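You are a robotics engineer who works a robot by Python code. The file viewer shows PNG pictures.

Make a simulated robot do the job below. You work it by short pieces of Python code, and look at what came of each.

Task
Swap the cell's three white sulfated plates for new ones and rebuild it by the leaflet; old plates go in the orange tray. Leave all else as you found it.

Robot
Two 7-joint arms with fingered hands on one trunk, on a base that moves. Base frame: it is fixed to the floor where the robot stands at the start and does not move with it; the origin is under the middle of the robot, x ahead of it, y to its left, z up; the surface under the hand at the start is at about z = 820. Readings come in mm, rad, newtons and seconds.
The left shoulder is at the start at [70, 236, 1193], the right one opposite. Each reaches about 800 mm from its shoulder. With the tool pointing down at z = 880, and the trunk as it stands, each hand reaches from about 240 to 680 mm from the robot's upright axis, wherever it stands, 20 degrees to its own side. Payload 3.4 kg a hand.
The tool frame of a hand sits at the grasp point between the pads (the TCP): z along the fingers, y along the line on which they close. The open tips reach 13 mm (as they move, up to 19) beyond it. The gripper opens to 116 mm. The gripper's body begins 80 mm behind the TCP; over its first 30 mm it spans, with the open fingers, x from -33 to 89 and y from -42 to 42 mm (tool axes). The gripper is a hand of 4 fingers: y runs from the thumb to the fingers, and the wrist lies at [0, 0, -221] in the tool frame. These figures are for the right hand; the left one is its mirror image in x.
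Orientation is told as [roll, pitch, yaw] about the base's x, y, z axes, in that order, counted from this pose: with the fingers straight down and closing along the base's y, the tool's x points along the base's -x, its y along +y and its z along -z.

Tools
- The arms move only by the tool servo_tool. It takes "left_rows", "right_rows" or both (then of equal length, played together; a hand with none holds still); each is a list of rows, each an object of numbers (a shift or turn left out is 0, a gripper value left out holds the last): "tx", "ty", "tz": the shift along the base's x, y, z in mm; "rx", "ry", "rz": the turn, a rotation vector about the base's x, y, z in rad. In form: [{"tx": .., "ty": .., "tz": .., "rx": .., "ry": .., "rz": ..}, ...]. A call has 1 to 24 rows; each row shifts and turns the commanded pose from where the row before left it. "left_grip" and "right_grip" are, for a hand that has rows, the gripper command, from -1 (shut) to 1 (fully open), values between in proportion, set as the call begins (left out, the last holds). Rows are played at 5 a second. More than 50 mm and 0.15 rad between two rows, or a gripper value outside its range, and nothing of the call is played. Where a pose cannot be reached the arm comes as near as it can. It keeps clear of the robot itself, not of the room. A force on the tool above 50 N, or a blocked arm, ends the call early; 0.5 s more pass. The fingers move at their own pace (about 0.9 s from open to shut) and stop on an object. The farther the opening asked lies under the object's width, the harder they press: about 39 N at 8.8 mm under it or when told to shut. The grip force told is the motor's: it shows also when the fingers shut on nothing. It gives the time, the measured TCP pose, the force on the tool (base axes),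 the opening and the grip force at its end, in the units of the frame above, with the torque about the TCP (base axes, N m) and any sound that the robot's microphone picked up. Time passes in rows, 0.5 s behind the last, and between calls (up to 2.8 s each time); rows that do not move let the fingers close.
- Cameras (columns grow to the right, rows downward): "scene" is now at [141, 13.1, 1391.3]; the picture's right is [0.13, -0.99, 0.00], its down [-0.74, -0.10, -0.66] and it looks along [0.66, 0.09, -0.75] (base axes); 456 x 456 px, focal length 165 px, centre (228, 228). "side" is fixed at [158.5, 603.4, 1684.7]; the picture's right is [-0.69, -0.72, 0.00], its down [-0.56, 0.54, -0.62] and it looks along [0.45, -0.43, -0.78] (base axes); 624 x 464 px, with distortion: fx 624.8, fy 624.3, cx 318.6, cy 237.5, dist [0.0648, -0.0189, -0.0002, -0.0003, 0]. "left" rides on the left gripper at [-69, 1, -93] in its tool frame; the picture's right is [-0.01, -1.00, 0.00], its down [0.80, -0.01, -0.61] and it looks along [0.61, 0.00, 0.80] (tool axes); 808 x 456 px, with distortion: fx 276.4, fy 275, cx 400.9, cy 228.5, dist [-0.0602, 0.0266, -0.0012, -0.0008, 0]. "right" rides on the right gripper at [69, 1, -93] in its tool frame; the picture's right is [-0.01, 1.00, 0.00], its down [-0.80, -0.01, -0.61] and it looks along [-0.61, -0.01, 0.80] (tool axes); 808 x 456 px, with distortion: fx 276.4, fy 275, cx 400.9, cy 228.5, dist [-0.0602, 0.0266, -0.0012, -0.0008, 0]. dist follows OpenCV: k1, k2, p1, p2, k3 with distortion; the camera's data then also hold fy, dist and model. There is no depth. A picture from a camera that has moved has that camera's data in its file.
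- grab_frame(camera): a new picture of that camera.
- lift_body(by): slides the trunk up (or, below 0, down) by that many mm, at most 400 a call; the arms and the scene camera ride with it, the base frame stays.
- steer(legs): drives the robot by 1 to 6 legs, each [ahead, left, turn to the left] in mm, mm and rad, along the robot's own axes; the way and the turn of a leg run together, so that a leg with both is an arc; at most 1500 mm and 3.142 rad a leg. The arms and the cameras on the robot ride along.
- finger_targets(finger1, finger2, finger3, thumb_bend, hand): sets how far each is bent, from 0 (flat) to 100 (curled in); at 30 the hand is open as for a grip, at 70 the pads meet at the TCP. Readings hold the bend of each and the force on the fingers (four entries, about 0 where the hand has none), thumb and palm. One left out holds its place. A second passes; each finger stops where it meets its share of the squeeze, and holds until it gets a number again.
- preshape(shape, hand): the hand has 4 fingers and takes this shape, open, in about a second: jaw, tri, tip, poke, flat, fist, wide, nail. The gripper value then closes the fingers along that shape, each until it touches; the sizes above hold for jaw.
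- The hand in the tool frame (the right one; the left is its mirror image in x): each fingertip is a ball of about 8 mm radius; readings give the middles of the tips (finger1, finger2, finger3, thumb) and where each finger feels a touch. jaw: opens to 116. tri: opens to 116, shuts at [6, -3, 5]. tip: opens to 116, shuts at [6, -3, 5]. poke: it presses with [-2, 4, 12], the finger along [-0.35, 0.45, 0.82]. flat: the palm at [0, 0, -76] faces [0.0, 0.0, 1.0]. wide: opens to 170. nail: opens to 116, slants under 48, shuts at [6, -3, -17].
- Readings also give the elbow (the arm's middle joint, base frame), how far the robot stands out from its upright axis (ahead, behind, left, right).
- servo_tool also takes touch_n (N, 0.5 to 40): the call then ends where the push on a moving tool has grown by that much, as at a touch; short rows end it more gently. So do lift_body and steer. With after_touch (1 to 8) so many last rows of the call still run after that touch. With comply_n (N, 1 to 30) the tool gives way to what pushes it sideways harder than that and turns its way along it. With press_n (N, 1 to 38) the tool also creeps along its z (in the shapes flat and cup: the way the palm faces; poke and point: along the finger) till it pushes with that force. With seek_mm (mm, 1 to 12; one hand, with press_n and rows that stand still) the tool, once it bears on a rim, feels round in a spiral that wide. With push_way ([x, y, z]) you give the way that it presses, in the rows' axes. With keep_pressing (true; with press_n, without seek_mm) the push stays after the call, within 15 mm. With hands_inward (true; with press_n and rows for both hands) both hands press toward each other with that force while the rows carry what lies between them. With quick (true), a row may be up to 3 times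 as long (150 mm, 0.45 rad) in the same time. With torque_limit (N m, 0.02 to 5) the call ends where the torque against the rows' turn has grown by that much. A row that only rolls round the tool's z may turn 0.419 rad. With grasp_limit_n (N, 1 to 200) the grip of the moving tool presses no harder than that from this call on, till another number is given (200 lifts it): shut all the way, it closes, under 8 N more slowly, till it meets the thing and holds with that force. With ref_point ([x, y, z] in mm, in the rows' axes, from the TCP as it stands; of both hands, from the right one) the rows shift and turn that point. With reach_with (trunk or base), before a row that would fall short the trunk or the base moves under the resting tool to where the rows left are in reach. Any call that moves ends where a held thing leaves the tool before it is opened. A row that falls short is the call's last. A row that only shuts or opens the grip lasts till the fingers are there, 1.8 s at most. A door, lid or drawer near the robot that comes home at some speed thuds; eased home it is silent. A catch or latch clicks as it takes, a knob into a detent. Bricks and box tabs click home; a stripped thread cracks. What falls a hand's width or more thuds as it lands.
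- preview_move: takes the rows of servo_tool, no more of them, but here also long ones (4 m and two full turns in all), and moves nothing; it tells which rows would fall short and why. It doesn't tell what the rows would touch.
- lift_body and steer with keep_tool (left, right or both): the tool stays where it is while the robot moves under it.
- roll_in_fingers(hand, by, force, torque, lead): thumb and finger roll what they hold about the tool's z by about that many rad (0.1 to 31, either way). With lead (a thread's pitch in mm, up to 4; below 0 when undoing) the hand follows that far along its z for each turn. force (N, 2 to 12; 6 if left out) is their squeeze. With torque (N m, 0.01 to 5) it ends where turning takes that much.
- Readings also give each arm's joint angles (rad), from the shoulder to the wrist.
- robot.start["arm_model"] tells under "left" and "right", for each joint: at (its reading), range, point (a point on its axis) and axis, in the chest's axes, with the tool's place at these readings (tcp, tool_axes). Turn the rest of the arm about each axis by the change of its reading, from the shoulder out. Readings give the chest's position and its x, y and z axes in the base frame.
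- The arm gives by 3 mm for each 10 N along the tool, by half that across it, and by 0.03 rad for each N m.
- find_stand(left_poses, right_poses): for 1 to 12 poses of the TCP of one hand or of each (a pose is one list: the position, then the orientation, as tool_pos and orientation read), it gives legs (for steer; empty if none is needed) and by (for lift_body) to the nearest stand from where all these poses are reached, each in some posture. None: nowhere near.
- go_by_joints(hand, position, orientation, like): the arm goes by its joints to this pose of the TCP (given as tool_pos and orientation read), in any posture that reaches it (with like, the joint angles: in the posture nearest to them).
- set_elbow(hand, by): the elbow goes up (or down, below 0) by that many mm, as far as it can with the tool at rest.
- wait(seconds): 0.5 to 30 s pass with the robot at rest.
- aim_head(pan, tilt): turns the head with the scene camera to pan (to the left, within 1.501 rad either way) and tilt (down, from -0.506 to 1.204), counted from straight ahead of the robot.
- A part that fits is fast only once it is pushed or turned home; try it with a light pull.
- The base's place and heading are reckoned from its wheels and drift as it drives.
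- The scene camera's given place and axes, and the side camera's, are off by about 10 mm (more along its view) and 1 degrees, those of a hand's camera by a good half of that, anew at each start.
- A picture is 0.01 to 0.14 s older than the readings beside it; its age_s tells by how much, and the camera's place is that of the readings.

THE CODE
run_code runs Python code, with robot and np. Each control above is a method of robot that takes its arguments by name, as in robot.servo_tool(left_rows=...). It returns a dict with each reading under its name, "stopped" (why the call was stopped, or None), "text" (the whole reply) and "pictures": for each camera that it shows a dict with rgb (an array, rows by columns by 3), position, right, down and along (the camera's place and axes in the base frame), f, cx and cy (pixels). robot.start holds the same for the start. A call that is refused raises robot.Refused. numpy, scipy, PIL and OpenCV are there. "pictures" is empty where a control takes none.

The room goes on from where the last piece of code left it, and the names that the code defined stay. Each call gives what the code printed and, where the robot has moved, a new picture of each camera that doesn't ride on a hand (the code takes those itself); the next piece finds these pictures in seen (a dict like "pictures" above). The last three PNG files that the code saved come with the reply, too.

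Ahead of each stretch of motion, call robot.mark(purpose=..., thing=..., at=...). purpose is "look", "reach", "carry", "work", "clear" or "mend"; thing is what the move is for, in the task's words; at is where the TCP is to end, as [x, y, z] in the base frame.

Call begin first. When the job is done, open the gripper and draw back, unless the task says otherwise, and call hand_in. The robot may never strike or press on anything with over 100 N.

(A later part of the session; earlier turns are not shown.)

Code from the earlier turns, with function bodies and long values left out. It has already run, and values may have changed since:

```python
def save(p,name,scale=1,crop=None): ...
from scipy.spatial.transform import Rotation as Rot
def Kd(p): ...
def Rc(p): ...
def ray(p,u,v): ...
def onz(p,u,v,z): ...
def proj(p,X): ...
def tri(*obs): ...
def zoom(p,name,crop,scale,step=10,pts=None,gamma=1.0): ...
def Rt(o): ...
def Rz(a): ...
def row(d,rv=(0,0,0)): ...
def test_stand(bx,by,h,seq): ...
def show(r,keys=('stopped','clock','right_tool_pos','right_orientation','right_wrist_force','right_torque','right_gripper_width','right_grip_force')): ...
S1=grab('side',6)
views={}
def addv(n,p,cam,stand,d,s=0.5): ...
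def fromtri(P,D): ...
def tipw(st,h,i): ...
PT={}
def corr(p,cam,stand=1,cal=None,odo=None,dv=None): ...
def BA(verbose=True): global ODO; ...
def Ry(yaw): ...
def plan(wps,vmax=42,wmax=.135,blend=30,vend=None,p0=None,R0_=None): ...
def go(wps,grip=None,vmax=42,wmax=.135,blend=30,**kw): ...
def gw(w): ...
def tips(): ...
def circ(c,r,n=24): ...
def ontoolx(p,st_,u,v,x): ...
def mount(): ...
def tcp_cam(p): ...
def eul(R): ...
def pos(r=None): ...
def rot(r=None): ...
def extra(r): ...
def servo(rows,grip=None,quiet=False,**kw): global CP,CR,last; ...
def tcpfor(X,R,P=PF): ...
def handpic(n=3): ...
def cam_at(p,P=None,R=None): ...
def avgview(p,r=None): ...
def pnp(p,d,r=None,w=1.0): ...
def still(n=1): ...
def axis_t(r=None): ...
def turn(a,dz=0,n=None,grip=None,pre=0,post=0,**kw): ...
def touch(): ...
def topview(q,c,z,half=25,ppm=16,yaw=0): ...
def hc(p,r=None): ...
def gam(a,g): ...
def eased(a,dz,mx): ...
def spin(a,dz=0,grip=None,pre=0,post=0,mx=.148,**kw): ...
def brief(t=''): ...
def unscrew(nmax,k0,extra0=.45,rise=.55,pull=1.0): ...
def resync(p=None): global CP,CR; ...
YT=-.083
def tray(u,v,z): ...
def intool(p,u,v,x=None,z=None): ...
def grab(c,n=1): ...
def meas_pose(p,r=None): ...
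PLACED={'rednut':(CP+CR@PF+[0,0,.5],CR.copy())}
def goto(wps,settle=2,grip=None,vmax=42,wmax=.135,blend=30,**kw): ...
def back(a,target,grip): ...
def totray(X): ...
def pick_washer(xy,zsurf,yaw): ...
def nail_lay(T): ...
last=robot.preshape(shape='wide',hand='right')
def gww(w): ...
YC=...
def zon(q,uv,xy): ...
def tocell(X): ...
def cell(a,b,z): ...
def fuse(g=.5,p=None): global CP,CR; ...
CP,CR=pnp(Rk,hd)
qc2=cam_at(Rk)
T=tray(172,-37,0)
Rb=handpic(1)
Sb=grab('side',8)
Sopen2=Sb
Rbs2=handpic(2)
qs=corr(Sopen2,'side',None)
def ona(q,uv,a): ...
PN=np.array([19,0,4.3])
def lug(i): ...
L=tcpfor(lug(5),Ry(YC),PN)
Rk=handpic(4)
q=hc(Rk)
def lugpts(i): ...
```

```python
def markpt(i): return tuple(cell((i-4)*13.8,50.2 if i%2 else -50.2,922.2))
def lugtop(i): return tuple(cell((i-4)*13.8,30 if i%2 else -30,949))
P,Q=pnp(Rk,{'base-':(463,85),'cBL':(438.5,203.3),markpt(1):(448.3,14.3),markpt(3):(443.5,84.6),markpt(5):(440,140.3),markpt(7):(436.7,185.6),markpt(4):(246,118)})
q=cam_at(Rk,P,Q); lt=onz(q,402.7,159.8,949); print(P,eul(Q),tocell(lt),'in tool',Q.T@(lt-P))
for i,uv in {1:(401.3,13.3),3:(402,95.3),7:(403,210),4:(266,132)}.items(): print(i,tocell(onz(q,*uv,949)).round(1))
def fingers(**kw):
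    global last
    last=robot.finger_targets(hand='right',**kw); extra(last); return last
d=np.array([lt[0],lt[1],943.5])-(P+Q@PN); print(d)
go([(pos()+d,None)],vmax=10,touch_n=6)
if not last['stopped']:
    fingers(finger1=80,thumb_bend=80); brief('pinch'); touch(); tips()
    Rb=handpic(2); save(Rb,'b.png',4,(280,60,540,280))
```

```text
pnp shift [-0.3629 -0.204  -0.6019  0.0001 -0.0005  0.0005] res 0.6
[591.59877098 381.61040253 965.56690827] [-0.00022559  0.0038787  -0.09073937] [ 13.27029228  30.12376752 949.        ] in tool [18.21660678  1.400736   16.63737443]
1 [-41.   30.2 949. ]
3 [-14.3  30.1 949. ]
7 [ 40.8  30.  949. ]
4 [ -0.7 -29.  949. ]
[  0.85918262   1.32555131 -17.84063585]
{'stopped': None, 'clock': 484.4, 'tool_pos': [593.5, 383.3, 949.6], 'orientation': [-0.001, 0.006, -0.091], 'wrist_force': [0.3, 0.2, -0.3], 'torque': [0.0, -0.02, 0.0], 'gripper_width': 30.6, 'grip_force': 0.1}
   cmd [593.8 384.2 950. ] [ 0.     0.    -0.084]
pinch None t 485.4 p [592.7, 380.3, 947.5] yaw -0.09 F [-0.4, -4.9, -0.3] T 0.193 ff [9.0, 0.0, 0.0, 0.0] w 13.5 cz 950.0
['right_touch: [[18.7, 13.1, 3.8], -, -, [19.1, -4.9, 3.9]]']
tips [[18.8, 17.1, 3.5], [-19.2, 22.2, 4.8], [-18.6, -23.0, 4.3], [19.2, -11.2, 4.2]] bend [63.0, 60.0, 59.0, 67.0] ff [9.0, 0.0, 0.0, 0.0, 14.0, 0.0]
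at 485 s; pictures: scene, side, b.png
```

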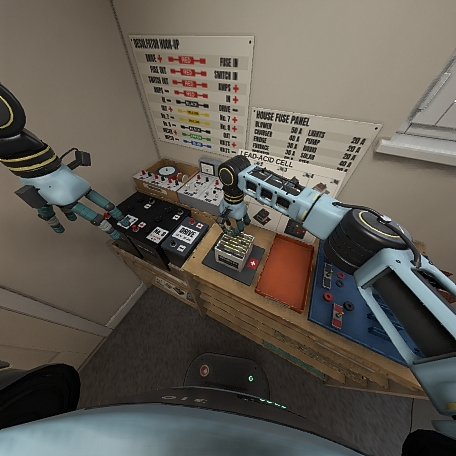

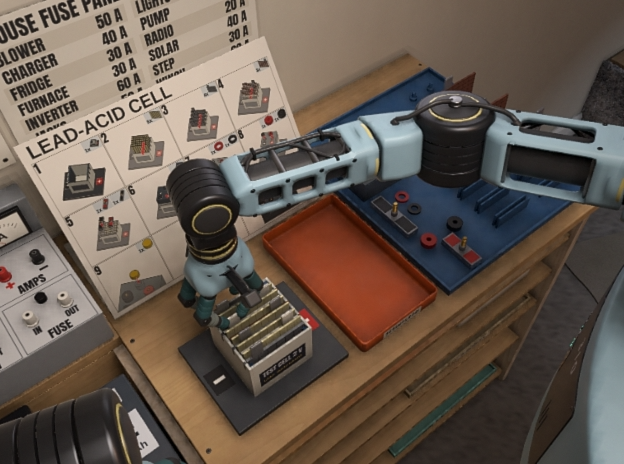

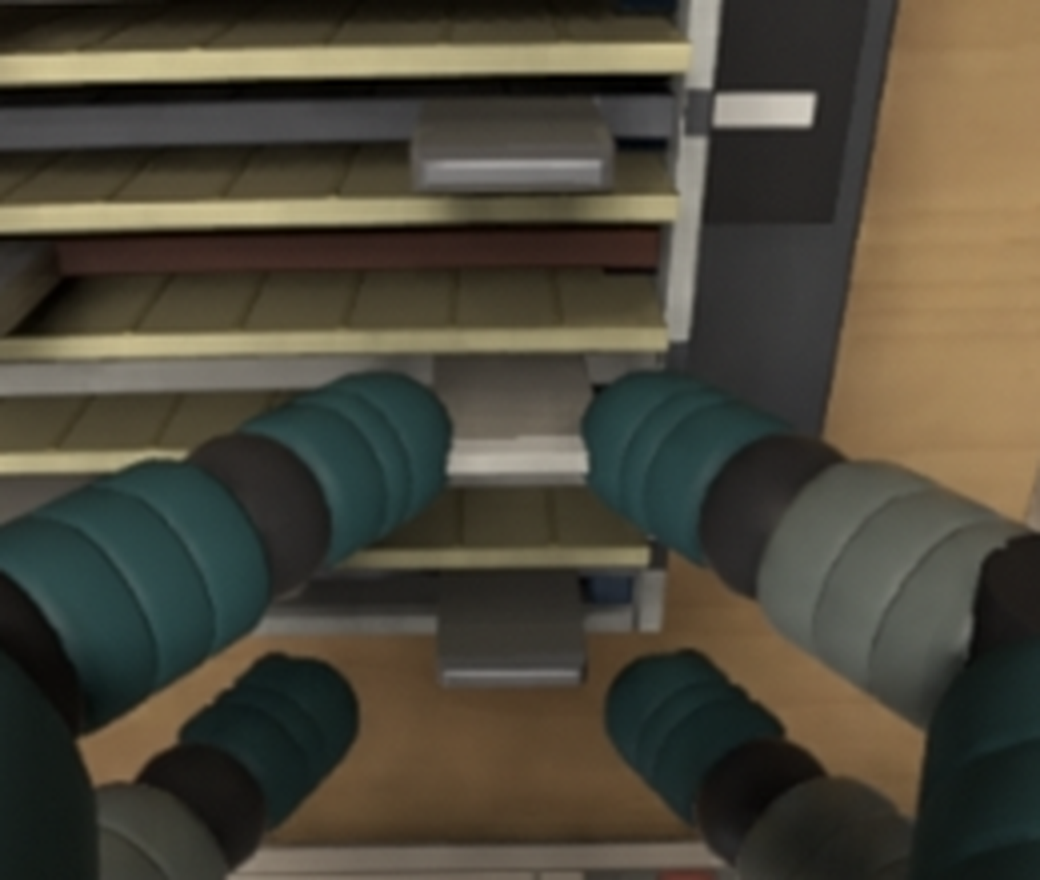

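```python
servo(still(5),grip=-1,grasp_limit_n=200,quiet=True); brief('pinch'); touch(); tips()
Rb=handpic(2); save(Rb,'b.png',4,(280,60,540,280))
```

```text
pinch None t 487.0 p [592.5, 383.4, 947.9] yaw -0.091 F [1.0, -3.2, -0.1] T 0.149 ff [0.6, 0.1, 0.1, 0.0] w 6.9 cz 950.0
['right_touch: [[19.3, 10.7, 4.1], -, -, [18.5, -6.0, 5.0]]']
tips [[18.8, 17.1, 3.5], [-18.6, 5.8, 5.7], [-19.1, -7.6, 5.1], [18.3, -13.6, 4.4]] bend [63.0, 71.0, 70.0, 67.0] ff [0.6, 0.1, 0.1, 0.0, 3.2, 0.0]
at 487 s; pictures: scene, side, b.png
```

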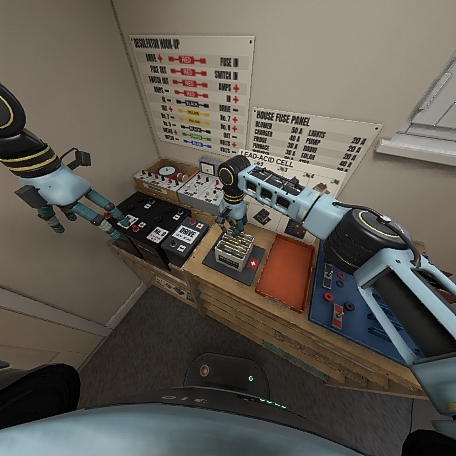

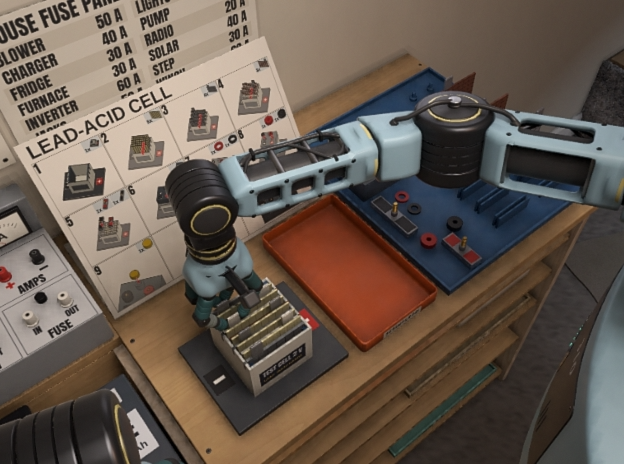

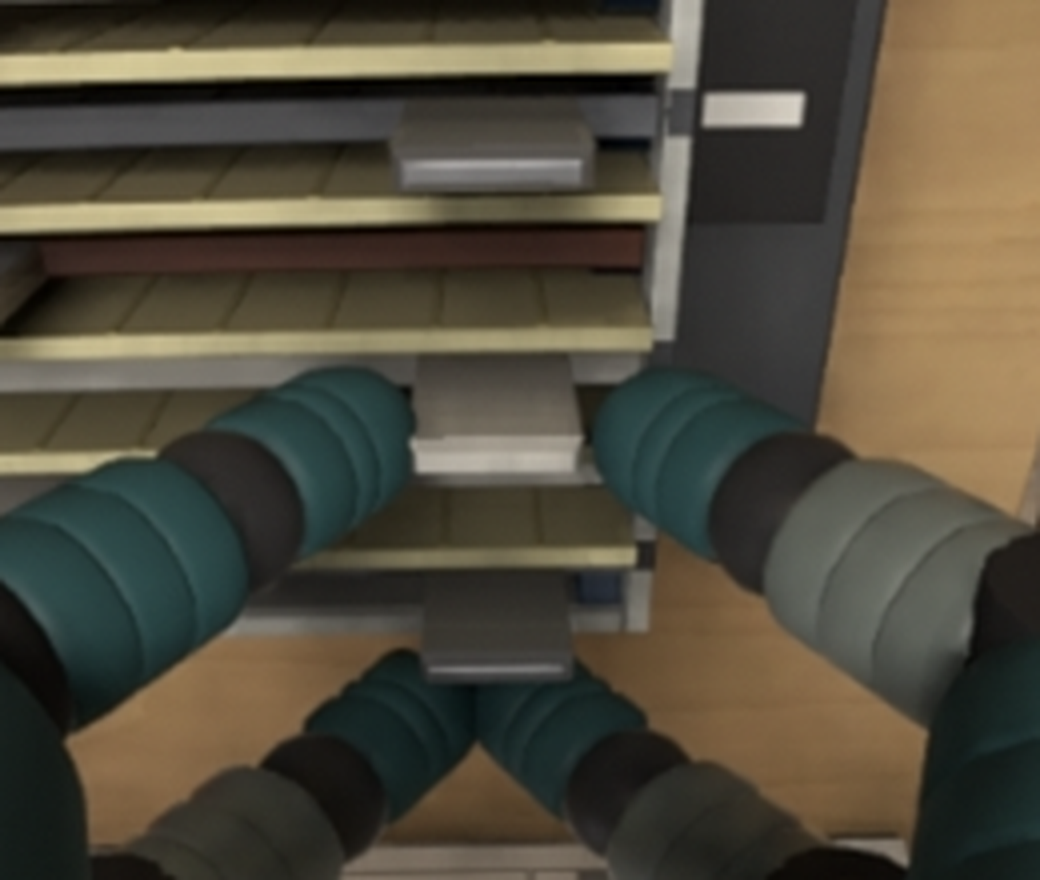

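```python
last=robot.wait(seconds=0.5); brief('wait'); touch(); tips(); print(last['right_grip_force'],last['right_shape'])
```

```text
wait None t 487.5 p [592.8, 382.1, 948.0] yaw -0.089 F [0.7, -2.9, 0.0] T 0.114 ff [34.4, 0.0, 0.1, 0.0] w 8.5 cz 950.0
['right_touch: [[19.0, 10.8, 3.6], -, -, [19.7, -7.4, 2.8]]']
tips [[18.7, 14.8, 3.6], [-17.9, 4.2, 4.4], [-18.9, -5.3, 2.9], [18.7, -11.7, 2.7]] bend [65.0, 72.0, 72.0, 66.0] ff [34.4, 0.0, 0.1, 0.0, 37.3, 0.0]
38.9 wide
at 488 s; pictures: scene, side
```

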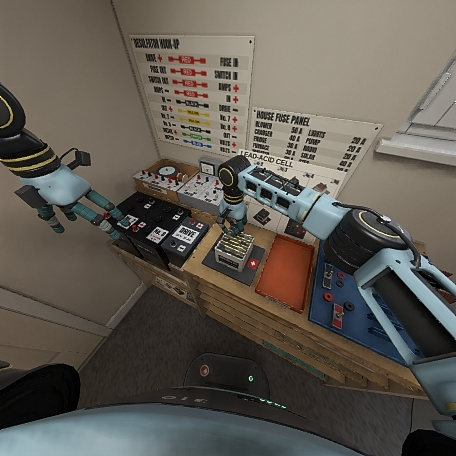

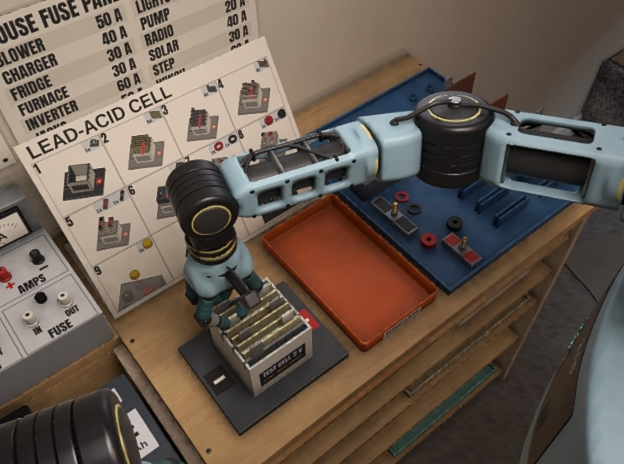

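```python
robot.mark(purpose='work',thing='white plate 5',at=(pos()+[0,0,125]).tolist())
Rp0=handpic(1); Pp0=meas_pose(Rp0)
servo([row([0.2,-.8,1]),row([0.1,-.8,2])]+[row([0,0,4])]*4+still(3),touch_n=14,quiet=True); brief('lift'); print(last['right_torque']); touch()
Rb=handpic(2); save(Rb,'b.png',3,(200,20,560,300))
```

```text
lift None t 489.5 p [593.6, 382.5, 966.4] yaw -0.089 F [-1.4, -0.9, -3.9] T 0.059 ff [34.7, 0.0, 0.1, 0.1] w 8.5 cz 969.0
[0.0, -0.08, 0.04]
['right_touch: [[19.6, 11.0, 3.8], -, -, [19.4, -7.4, 2.2]]']
at 490 s; pictures: scene, side, b.png
```

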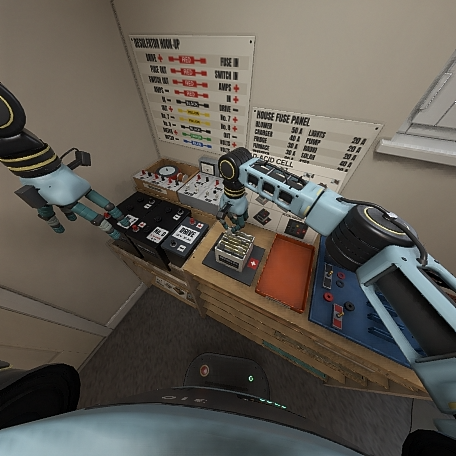

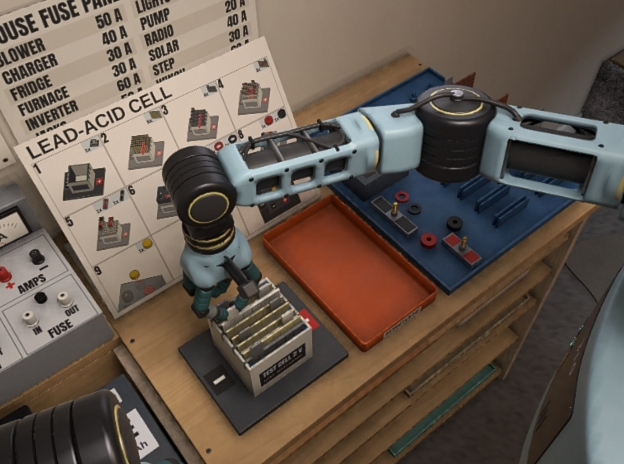

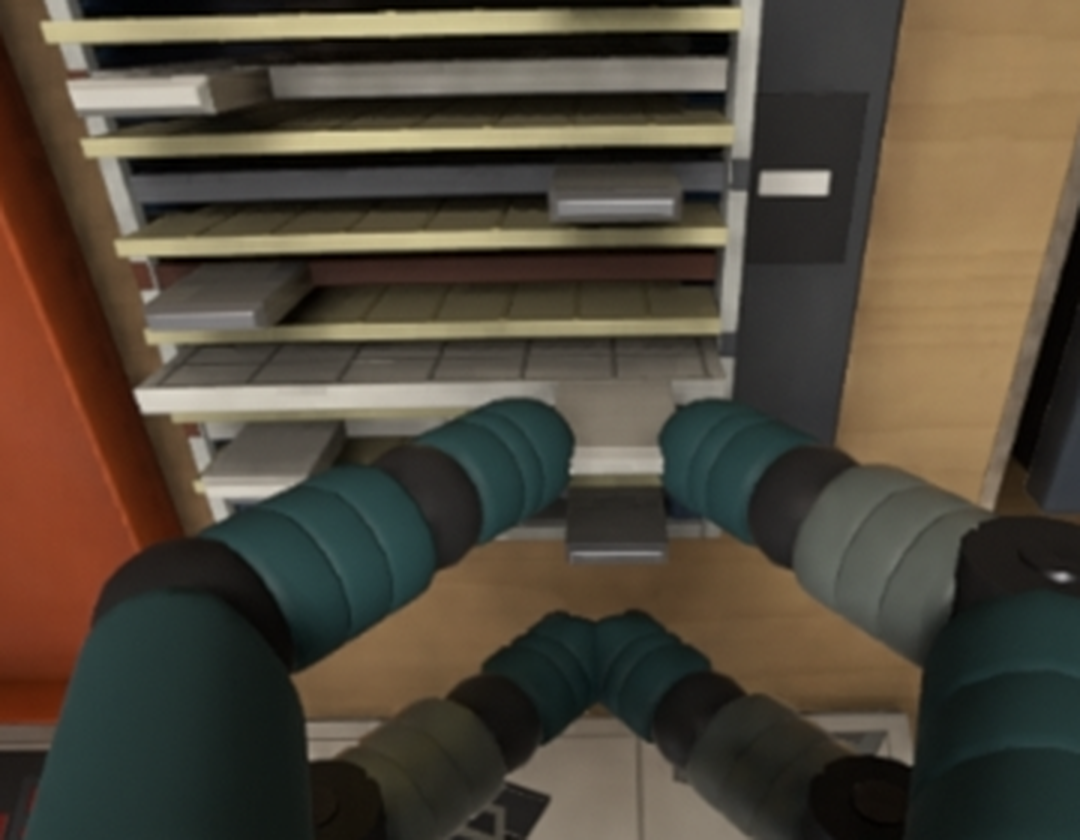

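```python
goto([(pos()+[0,0,106],None)],vmax=14,settle=3); touch()
Rb=handpic(3); Rhang=Rb; zoom(Rb,'b.png',(230,30,500,230),5.5,gamma=.8)
Sb=grab('side',4); Shang=Sb; zoom(Sb,'a.png',(175,210,335,385),7,gamma=.7)
```

```text
{'stopped': None, 'clock': 492.3, 'tool_pos': [594.4, 384.3, 1075.3], 'orientation': [0.0, 0.003, -0.091], 'wrist_force': [-0.4, -0.1, -2.1], 'torque': [0.06, -0.04, 0.01], 'gripper_width': 8.6, 'grip_force': 39.0}
   cmd [ 594.1  382.6 1075. ] [ 0.     0.    -0.084]
['right_touch: [[19.1, 10.6, 4.4], -, -, [18.4, -7.2, 2.8]]']
at 492 s; pictures: scene, side, b.png, a.png
```

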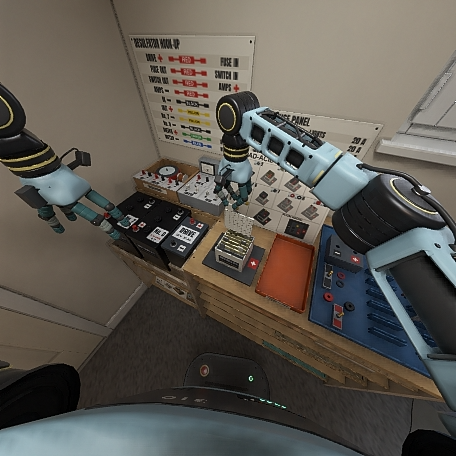

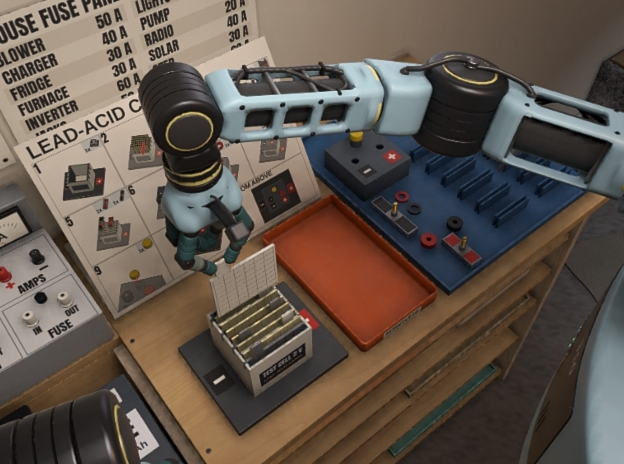

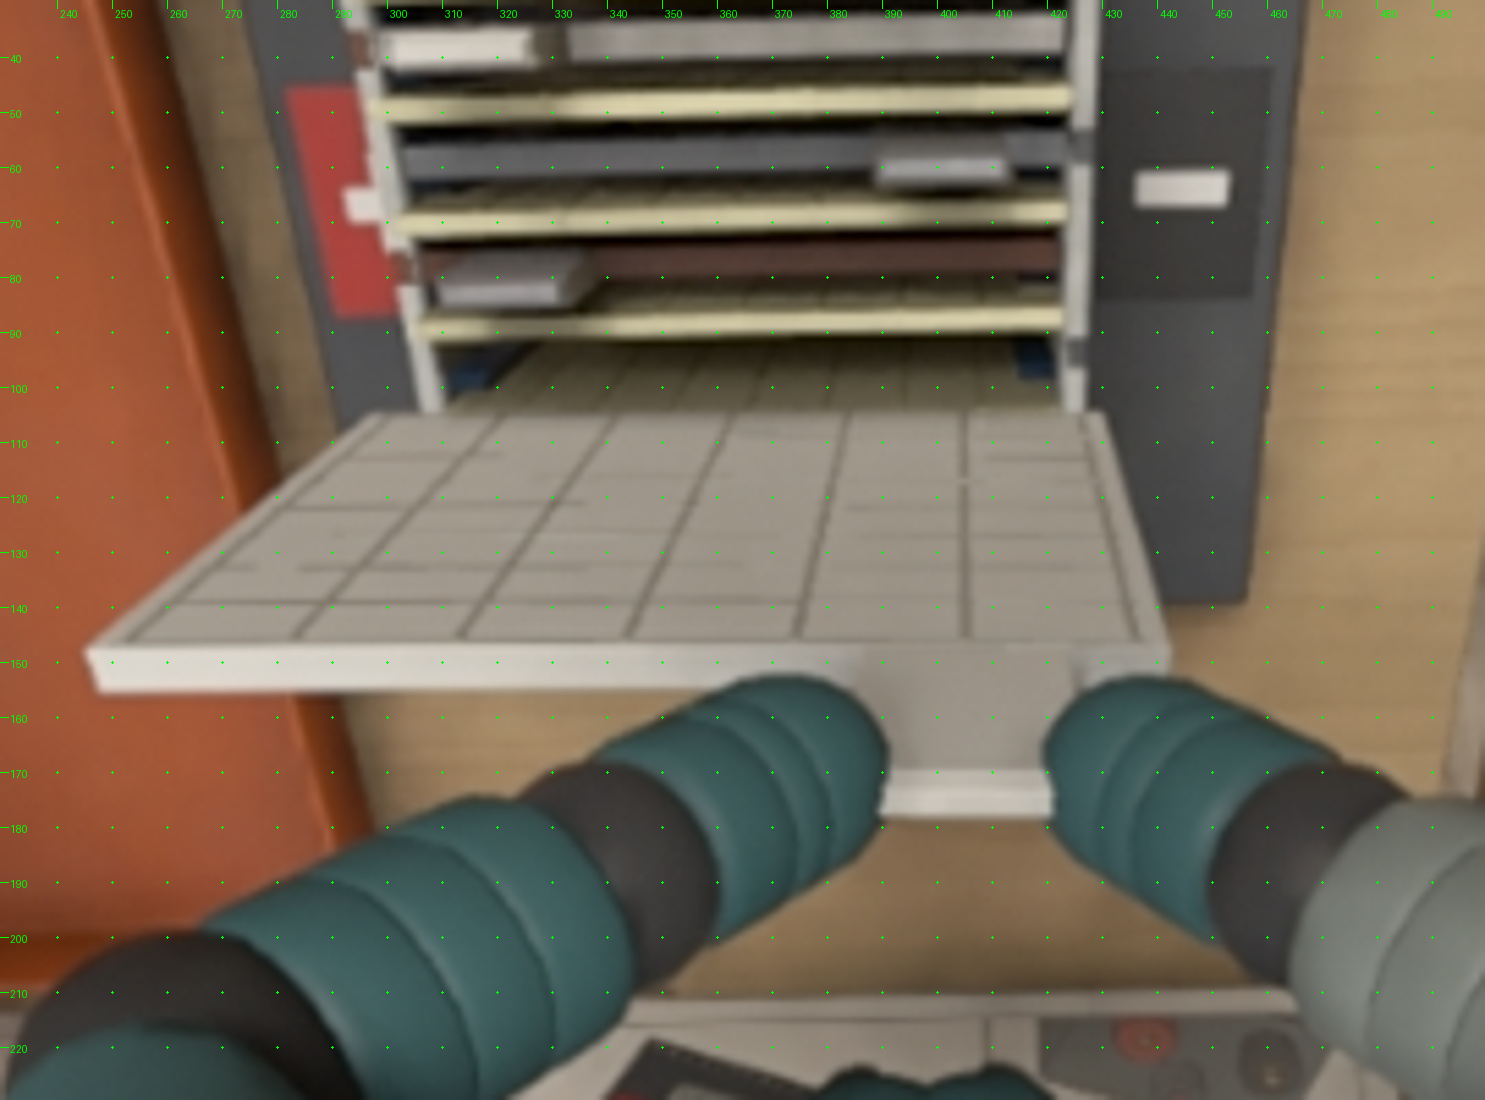

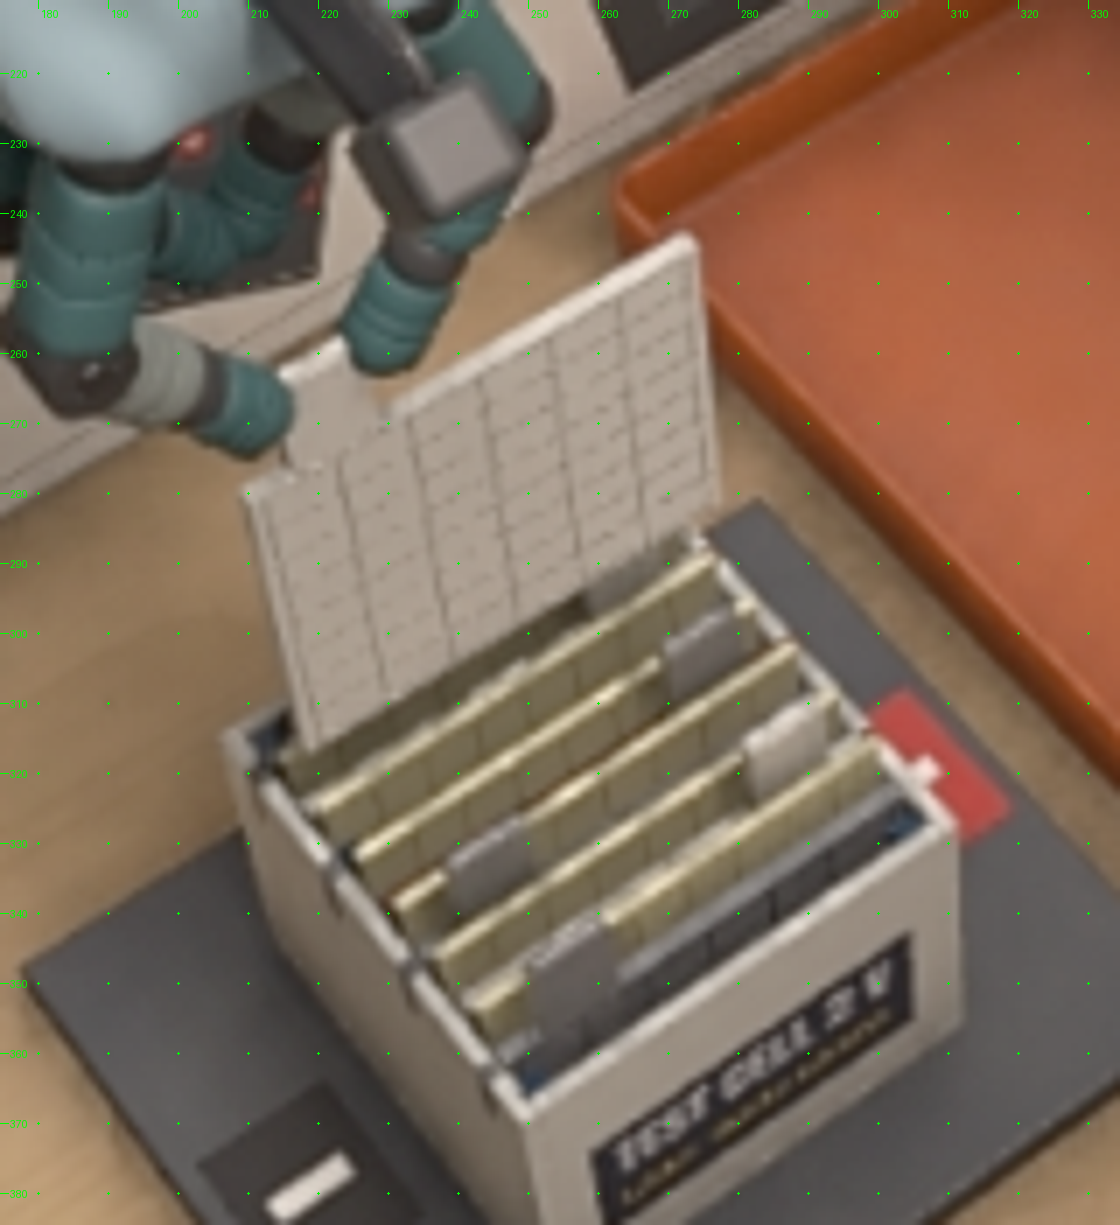

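```python
P,Q=pnp(Rhang,{'base-':(444.5,63.7),markpt(3):(425.8,56.3),markpt(5):(425.3,93.5),markpt(4):(303,78.3),markpt(2):(295.3,38.5)})
q=cam_at(Rhang,P,Q); qs=corr(Shang,'side',None); print(tocell(P),eul(Q))
cs={'TL':((442.3,146.7),(209.7,279.5)),'TR':((245,147.5),(273.7,244)),'BL':((429.7,104.5),(218.7,316.3)),'BR':((296.5,105),(277.5,281.5))}
for k,(a,b) in cs.items():
    X,e=tri((q,*a),(qs,*b)); print(k,tocell(X).round(1),e,(Q.T@(X-P)).round(1))
qs1=corr(S1,'side',None)
for nm,uv in {'BL':(266,232),'BR':(331,194.5),'FR':(436.5,290),'FL':(363,346)}.items(): print('rim',nm,totray(onz(qs1,*uv,850)).round(0))
print('floor',[totray(onz(qs1,*uv,825)).round(0) for uv in [(270,242),(330.5,204)]])
print(tri((qs1,436,290),(corr(*views['R0']),483,61)),tri((qs1,363,345),(corr(*views['R0']),601.5,73)),tri((qs1,331,194.7),(corr(*views['R0']),449,230.5)))
```

```text
pnp shift [-0.6748 -1.3513 -1.0048 -0.0008 -0.0003 -0.0009] res 0.8
[  34.68202884   29.232141   1073.14202093] [-0.00110822  0.00312433 -0.09121991]
TL [  12.2   49.4 1054.3] [1.1, 1.1] [22.6 20.  18.9]
TR [  11.8  -44.4 1050.1] [0.5, 0.5] [ 22.3 -73.8  23.2]
BL [ 12.   50.5 970.3] [0.1, 0.1] [ 22.5  21.2 102.9]
BR [ 11.5 -44.8 966. ] [0.2, 0.2] [ 22.3 -74.1 107.3]
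rim BL [274. 167. 850.]
rim BR [272.  25. 850.]
rim FR [  8.  23. 850.]
rim FL [  4. 180. 850.]
floor [array([269., 164., 825.]), array([272.,  26., 825.])]
(array([444.61785021,  86.47598977, 844.58619732]), [1.9, 1.9]) (array([455.9279783 , 243.56632979, 846.45565013]), [0.5, 0.5]) (array([711.5113754 ,  67.36756726, 846.95815616]), [1.8, 1.8])
at 492 s; pictures: none, as the robot has not moved
```

```python
fuse(.5,Rhang)
def tilted(yaw,pitch):
    """pitch>0 raises the far finger pair"""
    return Ry(yaw)@Rot.from_euler('y',-pitch).as_matrix()
print((tilted(0,.3)@np.array([-38,0,0])).round(1))
def lay_plate(u0,v,zf,R,via):
    X=tray(u0,v,zf+101.5)
    goto(via+[(tcpfor(X+[0,0,60],R,PN),R),(tcpfor(X+[0,0,9],R,PN),R)],blend=35,settle=0,vmax=[34]*len(via)+[34,20])
    servo([row([0,0,-1.5])]*12,touch_n=3,quiet=True); brief('edge down')
    return last['stopped']
def pivot_down(zf,zend,R2=None,Lp=101.5):
    p0=pos()+CR@PN; R1=CR.copy(); R2=R1 if R2 is None else R2
    base=p0-[0,0,Lp+.5]; e=Rz(YT)@np.array([1,0,0.]); thm=np.arccos((zend-zf-2.25)/Lp)
    w=np.array([.35,.6,.85]+[1]*9+[.8,.5]); th=np.concatenate([[0],np.cumsum(w)])/w.sum()*thm
    rv=Rot.from_matrix(R2@R1.T).as_rotvec(); rows=[]; prev=pos()
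    for k in range(1,len(th)):
        t=th[k]; R=Rot.from_rotvec(rv*t/thm).as_matrix()@R1
        pp=base+e*(Lp*np.sin(t)-2.25*(1-np.cos(t)))+np.array([0,0,Lp*np.cos(t)+2.25*np.sin(t)+.5*t/thm]); p=pp-R@PN
        rows.append(row(p-prev,rv*(th[k]-th[k-1])/thm)); prev=p
    return rows
robot.mark(purpose='carry',thing='white plate 5',at=tcpfor(tray(219,118,833),Ry(YT),PN).tolist())
if lay_plate(118,118,824,Ry(YT),[([590,260,1072],Ry(YT))]):
    zf=(pos()+CR@PN)[2]-101.5; print('floor',zf)
    rows=pivot_down(zf,zf+9.5)
    servo(still(1)+rows[:6]+still(2),grasp_limit_n=10,quiet=True); brief('pivot'); touch()
    Rb=handpic(1); save(Rb,'b.png',1.5)
```

```text
[36.3  0.  11.2]
{'stopped': None, 'clock': 495.0, 'tool_pos': [580.8, 170.7, 938.0], 'orientation': [0.0, 0.003, -0.091], 'wrist_force': [-0.1, 0.5, -1.5], 'torque': [0.03, -0.06, 0.0], 'gripper_width': 8.6, 'grip_force': 38.5}
   cmd [581.  173.5 938.8] [ 0.     0.    -0.083]
["stopped in row 6 (right hand): the force on the tool changed by as much as was asked; the commanded pose now lies on the row's line, as far along as the tool got"]
edge down stopped in row 6 (right hand): the force on the tool changed by as much as was asked; the commanded pose now lies on the row's line, as far along as the tool got t 496.6 p [579.4, 170.8, 933.9] yaw -0.091 F [0.2, -0.4, -0.5] T -0.003 ff [37.0, 0.0, 0.0, 0.0] w 8.6 cz 933.9
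floor 828.1950619539448
pivot None t 499.4 p [635.3, 166.6, 916.0] yaw -0.082 F [0.3, -0.2, -0.2] T 0.013 ff [3.7, 0.1, 0.0, 0.0] w 7.3 cz 917.4
['right_touch: [[19.5, 10.8, 3.9], -, -, [19.1, -7.9, 4.9]]']
at 499 s; pictures: scene, side, b.png
```

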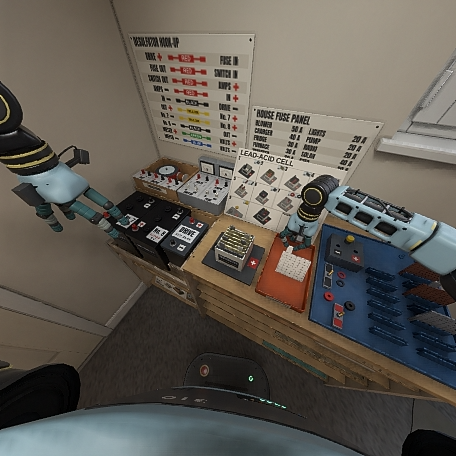

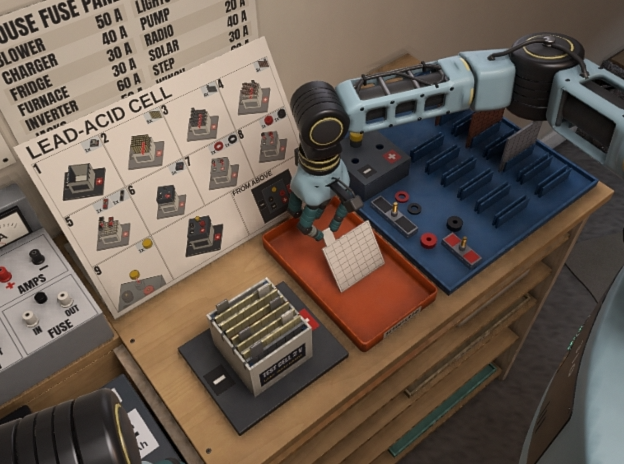

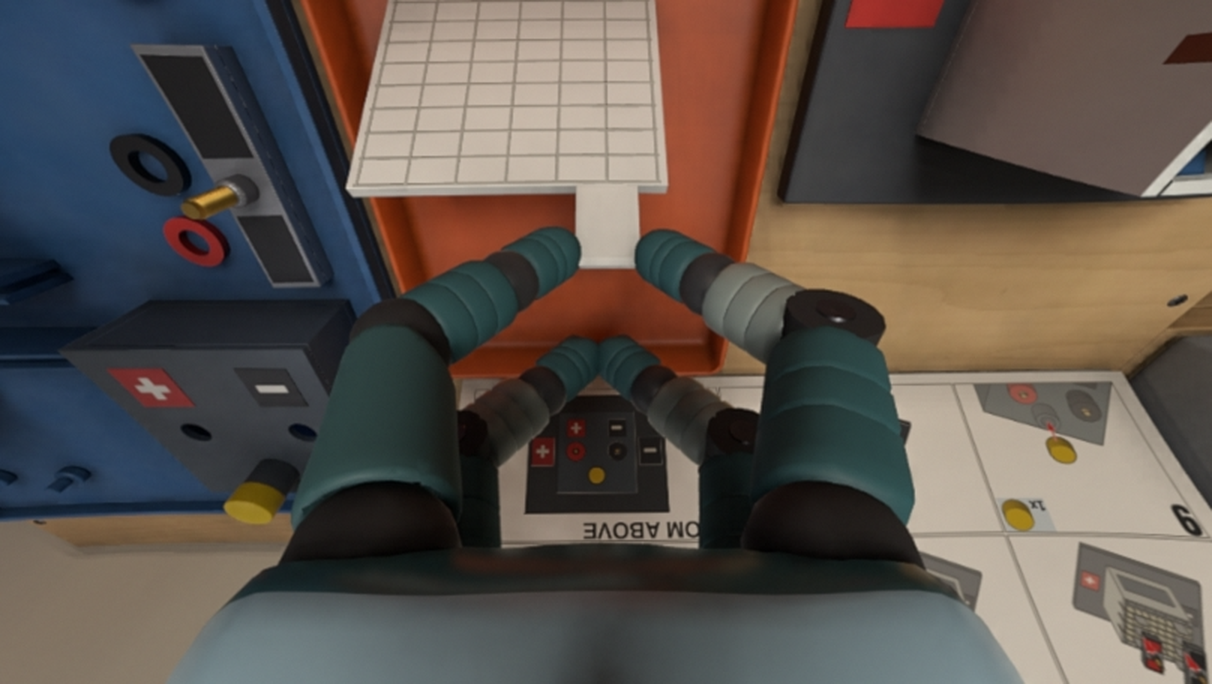

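```python
servo(rows[6:]+still(1),quiet=True); brief('flat'); touch()
robot.mark(purpose='clear',thing='white plate 5',at=(pos()+[0,0,60]).tolist())
servo(still(2),grip=gww(30),quiet=True); brief('open'); touch()
Sr=grab('side',6); Cr=grab('scene',6)
zoom(Sr,'a.png',(425,60,560,185),9,gamma=.7)
zoom(Cr,'b.png',(360,240,456,370),9,gamma=.7)
Rb=handpic(1); save(Rb,'c.png',1.5)
```

```text
flat None t 501.6 p [677.2, 165.0, 842.9] yaw -0.082 F [0.4, 0.4, -0.8] T 0.012 ff [4.3, 0.0, 0.0, 0.0] w 6.7 cz 841.9
['right_touch: [[18.2, 10.8, 4.0], -, -, [19.0, -7.4, 5.4]]']
open None t 503.0 p [677.1, 165.0, 843.3] yaw -0.082 F [-0.5, 0.2, -0.2] T 0.037 ff [0.0, 0.0, 0.1, 0.0] w 28.9 cz 841.9
[]
at 503 s; pictures: scene, side, a.png, b.png, c.png
```

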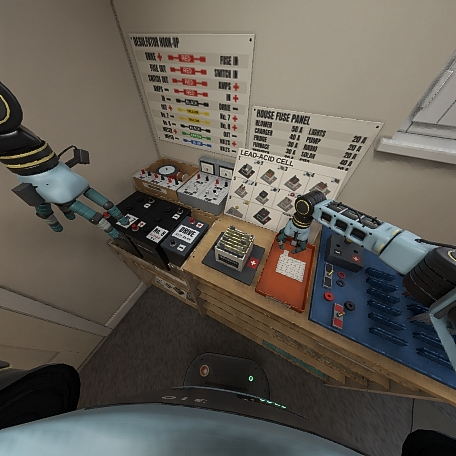

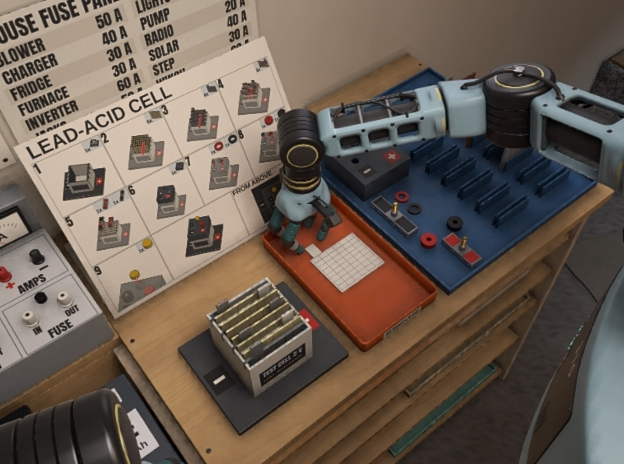

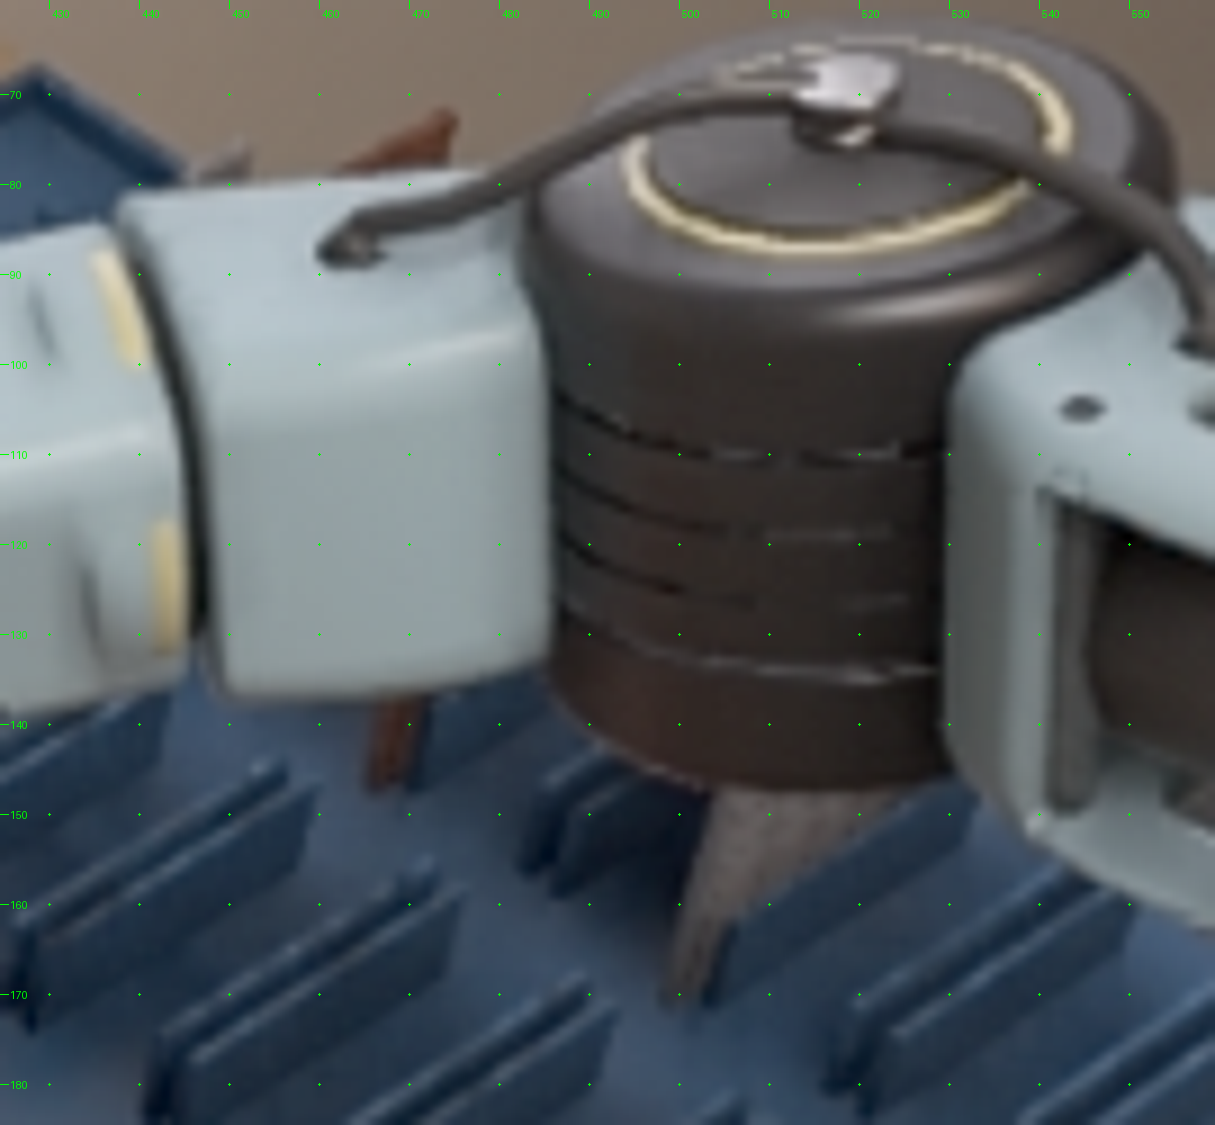

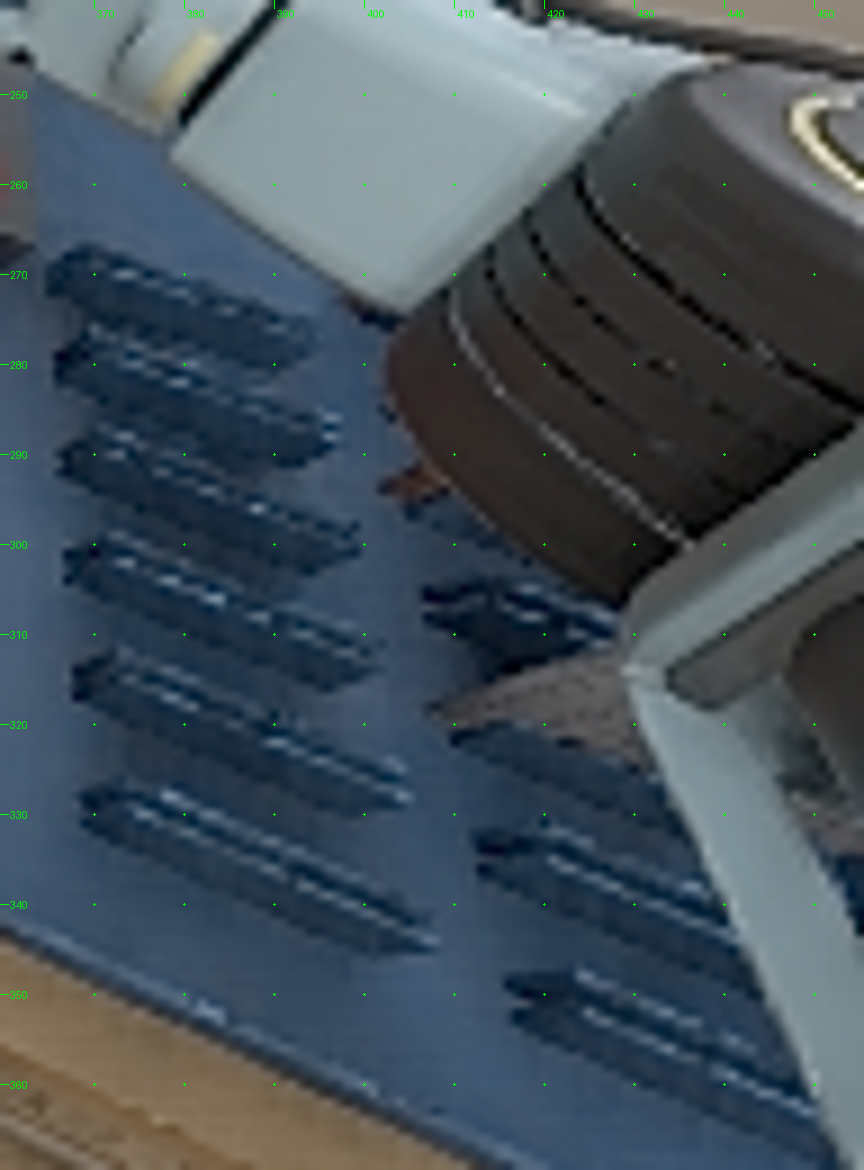

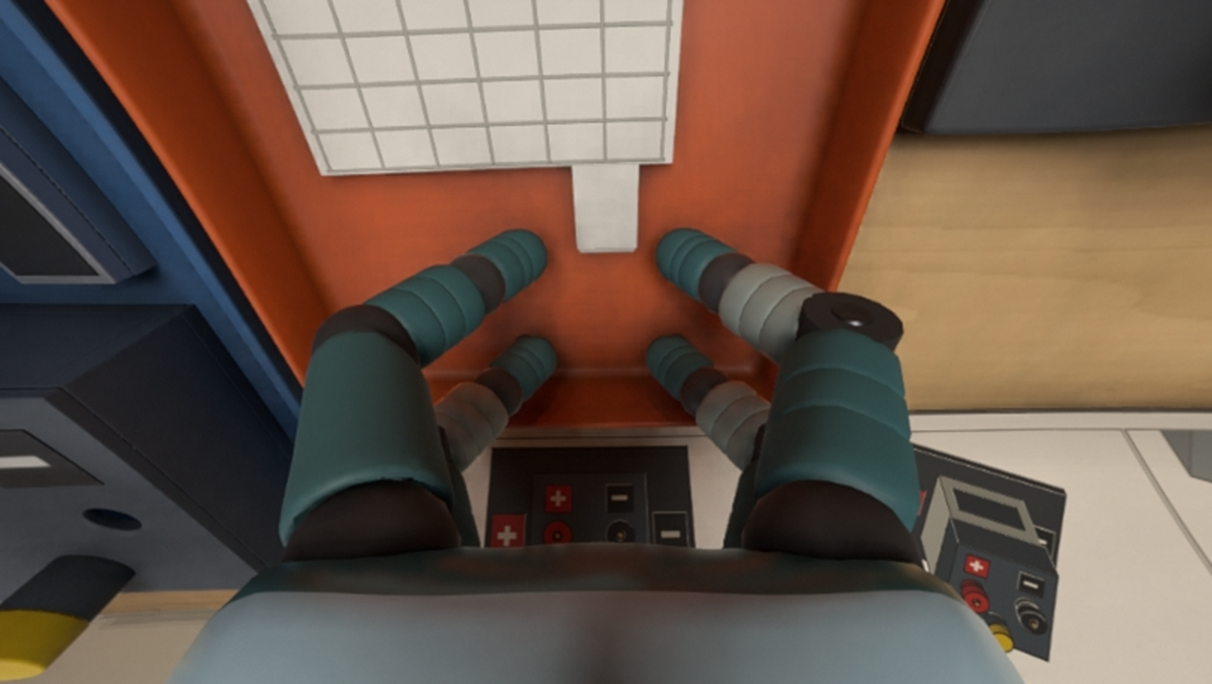

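```python
TILT=np.radians(20)
G=np.array([543.6,-290.5,931.]); RG=tilted(YT-np.pi,TILT)
wp=[(pos()+[-10,0,90],Ry(YT-.15)),([600,-50,1010],tilted(YT-1.55,TILT/2)),(tcpfor(G+[0,0,70],RG,PN),RG),(tcpfor(G+[0,0,24],RG,PN),RG)]
rows=plan(wp,vmax=[36,42,42,12],wmax=.14,blend=28); print(len(rows))
for i in range(0,1):
    r=robot.preview_move(right_rows=plan(wp,vmax=90,wmax=.3,blend=28)); print(r['text'])
```

```text
29
every row is in reach
right fingertips at the last pose, as now bent (base frame): [[542.0, -312.0, 954.0], [507.0, -309.0, 968.0], [510.0, -263.0, 968.0], [545.0, -266.0, 955.0]]
at 503 s; pictures: scene, side
```

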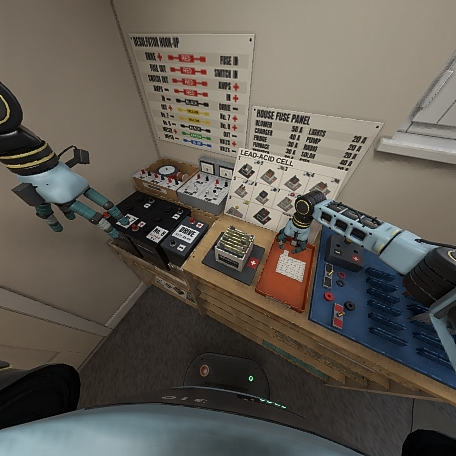

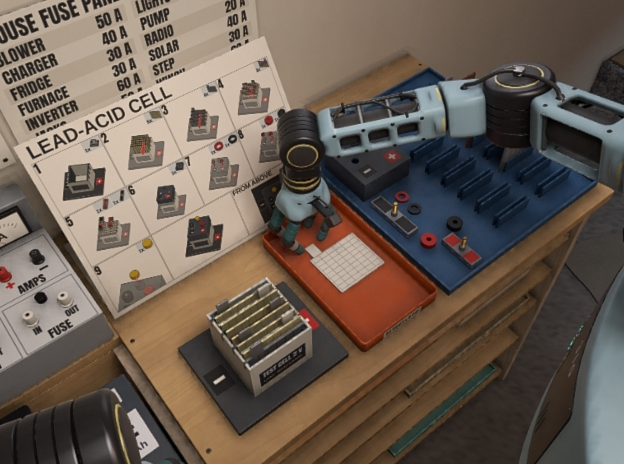

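```python
def blendR(Ra,Rb_,yaws,fr):
    return [tilted(y,f) for y,f in zip(yaws,fr)]
def sweep(pts_,yaw0,yaw1,t0,t1,n=24,blend=35):
    """one call: position along a rounded polyline, yaw and tilt turning evenly all the way"""
    rows=plan([(p,None) for p in pts_],vmax=2,blend=blend)
    D=np.vstack([[0,0,0],np.cumsum([[w['tx'],w['ty'],w['tz']] for w in rows],0)]); s=np.r_[0,np.cumsum(np.linalg.norm(np.diff(D,axis=0),axis=1))]
    w=np.ones(n); w[0]=.5; w[-1]=.4; c=np.r_[0,np.cumsum(w)]/w.sum()
    PP=np.array([np.interp(c*s[-1],s,D[:,k]) for k in range(3)]).T
    err=Rot.from_matrix(CR@tilted(yaw0,t0).T).as_rotvec()
    RR=[Rot.from_rotvec(err*(1-k)).as_matrix()@tilted(yaw0+(yaw1-yaw0)*k,t0+(t1-t0)*k) for k in c]
    return [row(PP[k+1]-PP[k],Rot.from_matrix(RR[k+1]@RR[k].T).as_rotvec()) for k in range(n)]
def mx(rows): return max(np.linalg.norm([w['tx'],w['ty'],w['tz']]) for w in rows).round(1),max(np.linalg.norm([w['rx'],w['ry'],w['rz']]) for w in rows).round(3)
rows=sweep([pos()+[-12,0,110],[600,-50,1015],tcpfor(G+[0,0,85],RG,PN),tcpfor(G+[0,0,52],RG,PN)],YT,YT-np.pi,0,TILT); print(mx(rows))
robot.mark(purpose='reach',thing='new grey plate',at=tcpfor(G,RG,PN).tolist())
servo(rows,grip=gww(34),grasp_limit_n=200,quiet=True); brief()
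goto([(tcpfor(G+[0,0,24],RG,PN),RG)],vmax=12); print(last['right_joint angles'])
Rk=handpic(3); q=hc(Rk)
zoom(Rk,'a.png',(230,0,520,270),5.3,gamma=.7,pts=proj(q,[PT['greylugL'],PT['greylugR']]))
Sr=grab('side',4); zoom(Sr,'b.png',(470,40,600,190),8,gamma=.7)
```

```text
(np.float64(26.6), np.float64(0.138))
 None t 509.1 p [530.0, -288.6, 993.5] yaw 3.06 F [0.1, -0.1, -0.2] T -0.012 ff [0.0, 0.1, 0.1, 0.0] w 32.9 cz 993.5
{'stopped': None, 'clock': 510.3, 'tool_pos': [529.0, -285.0, 964.8], 'orientation': [-0.001, -0.358, 3.062], 'wrist_force': [0.4, 0.6, 0.1], 'torque': [0.01, 0.0, -0.01], 'gripper_width': 32.9, 'grip_force': 0.1}
   cmd [ 527.3 -289.1  965.5] [ 0.    -0.349  3.059]
[1.325, 1.607, -1.398, 1.346, 1.62, -1.857, 1.646]
at 510 s; pictures: scene, side, a.png, b.png
```

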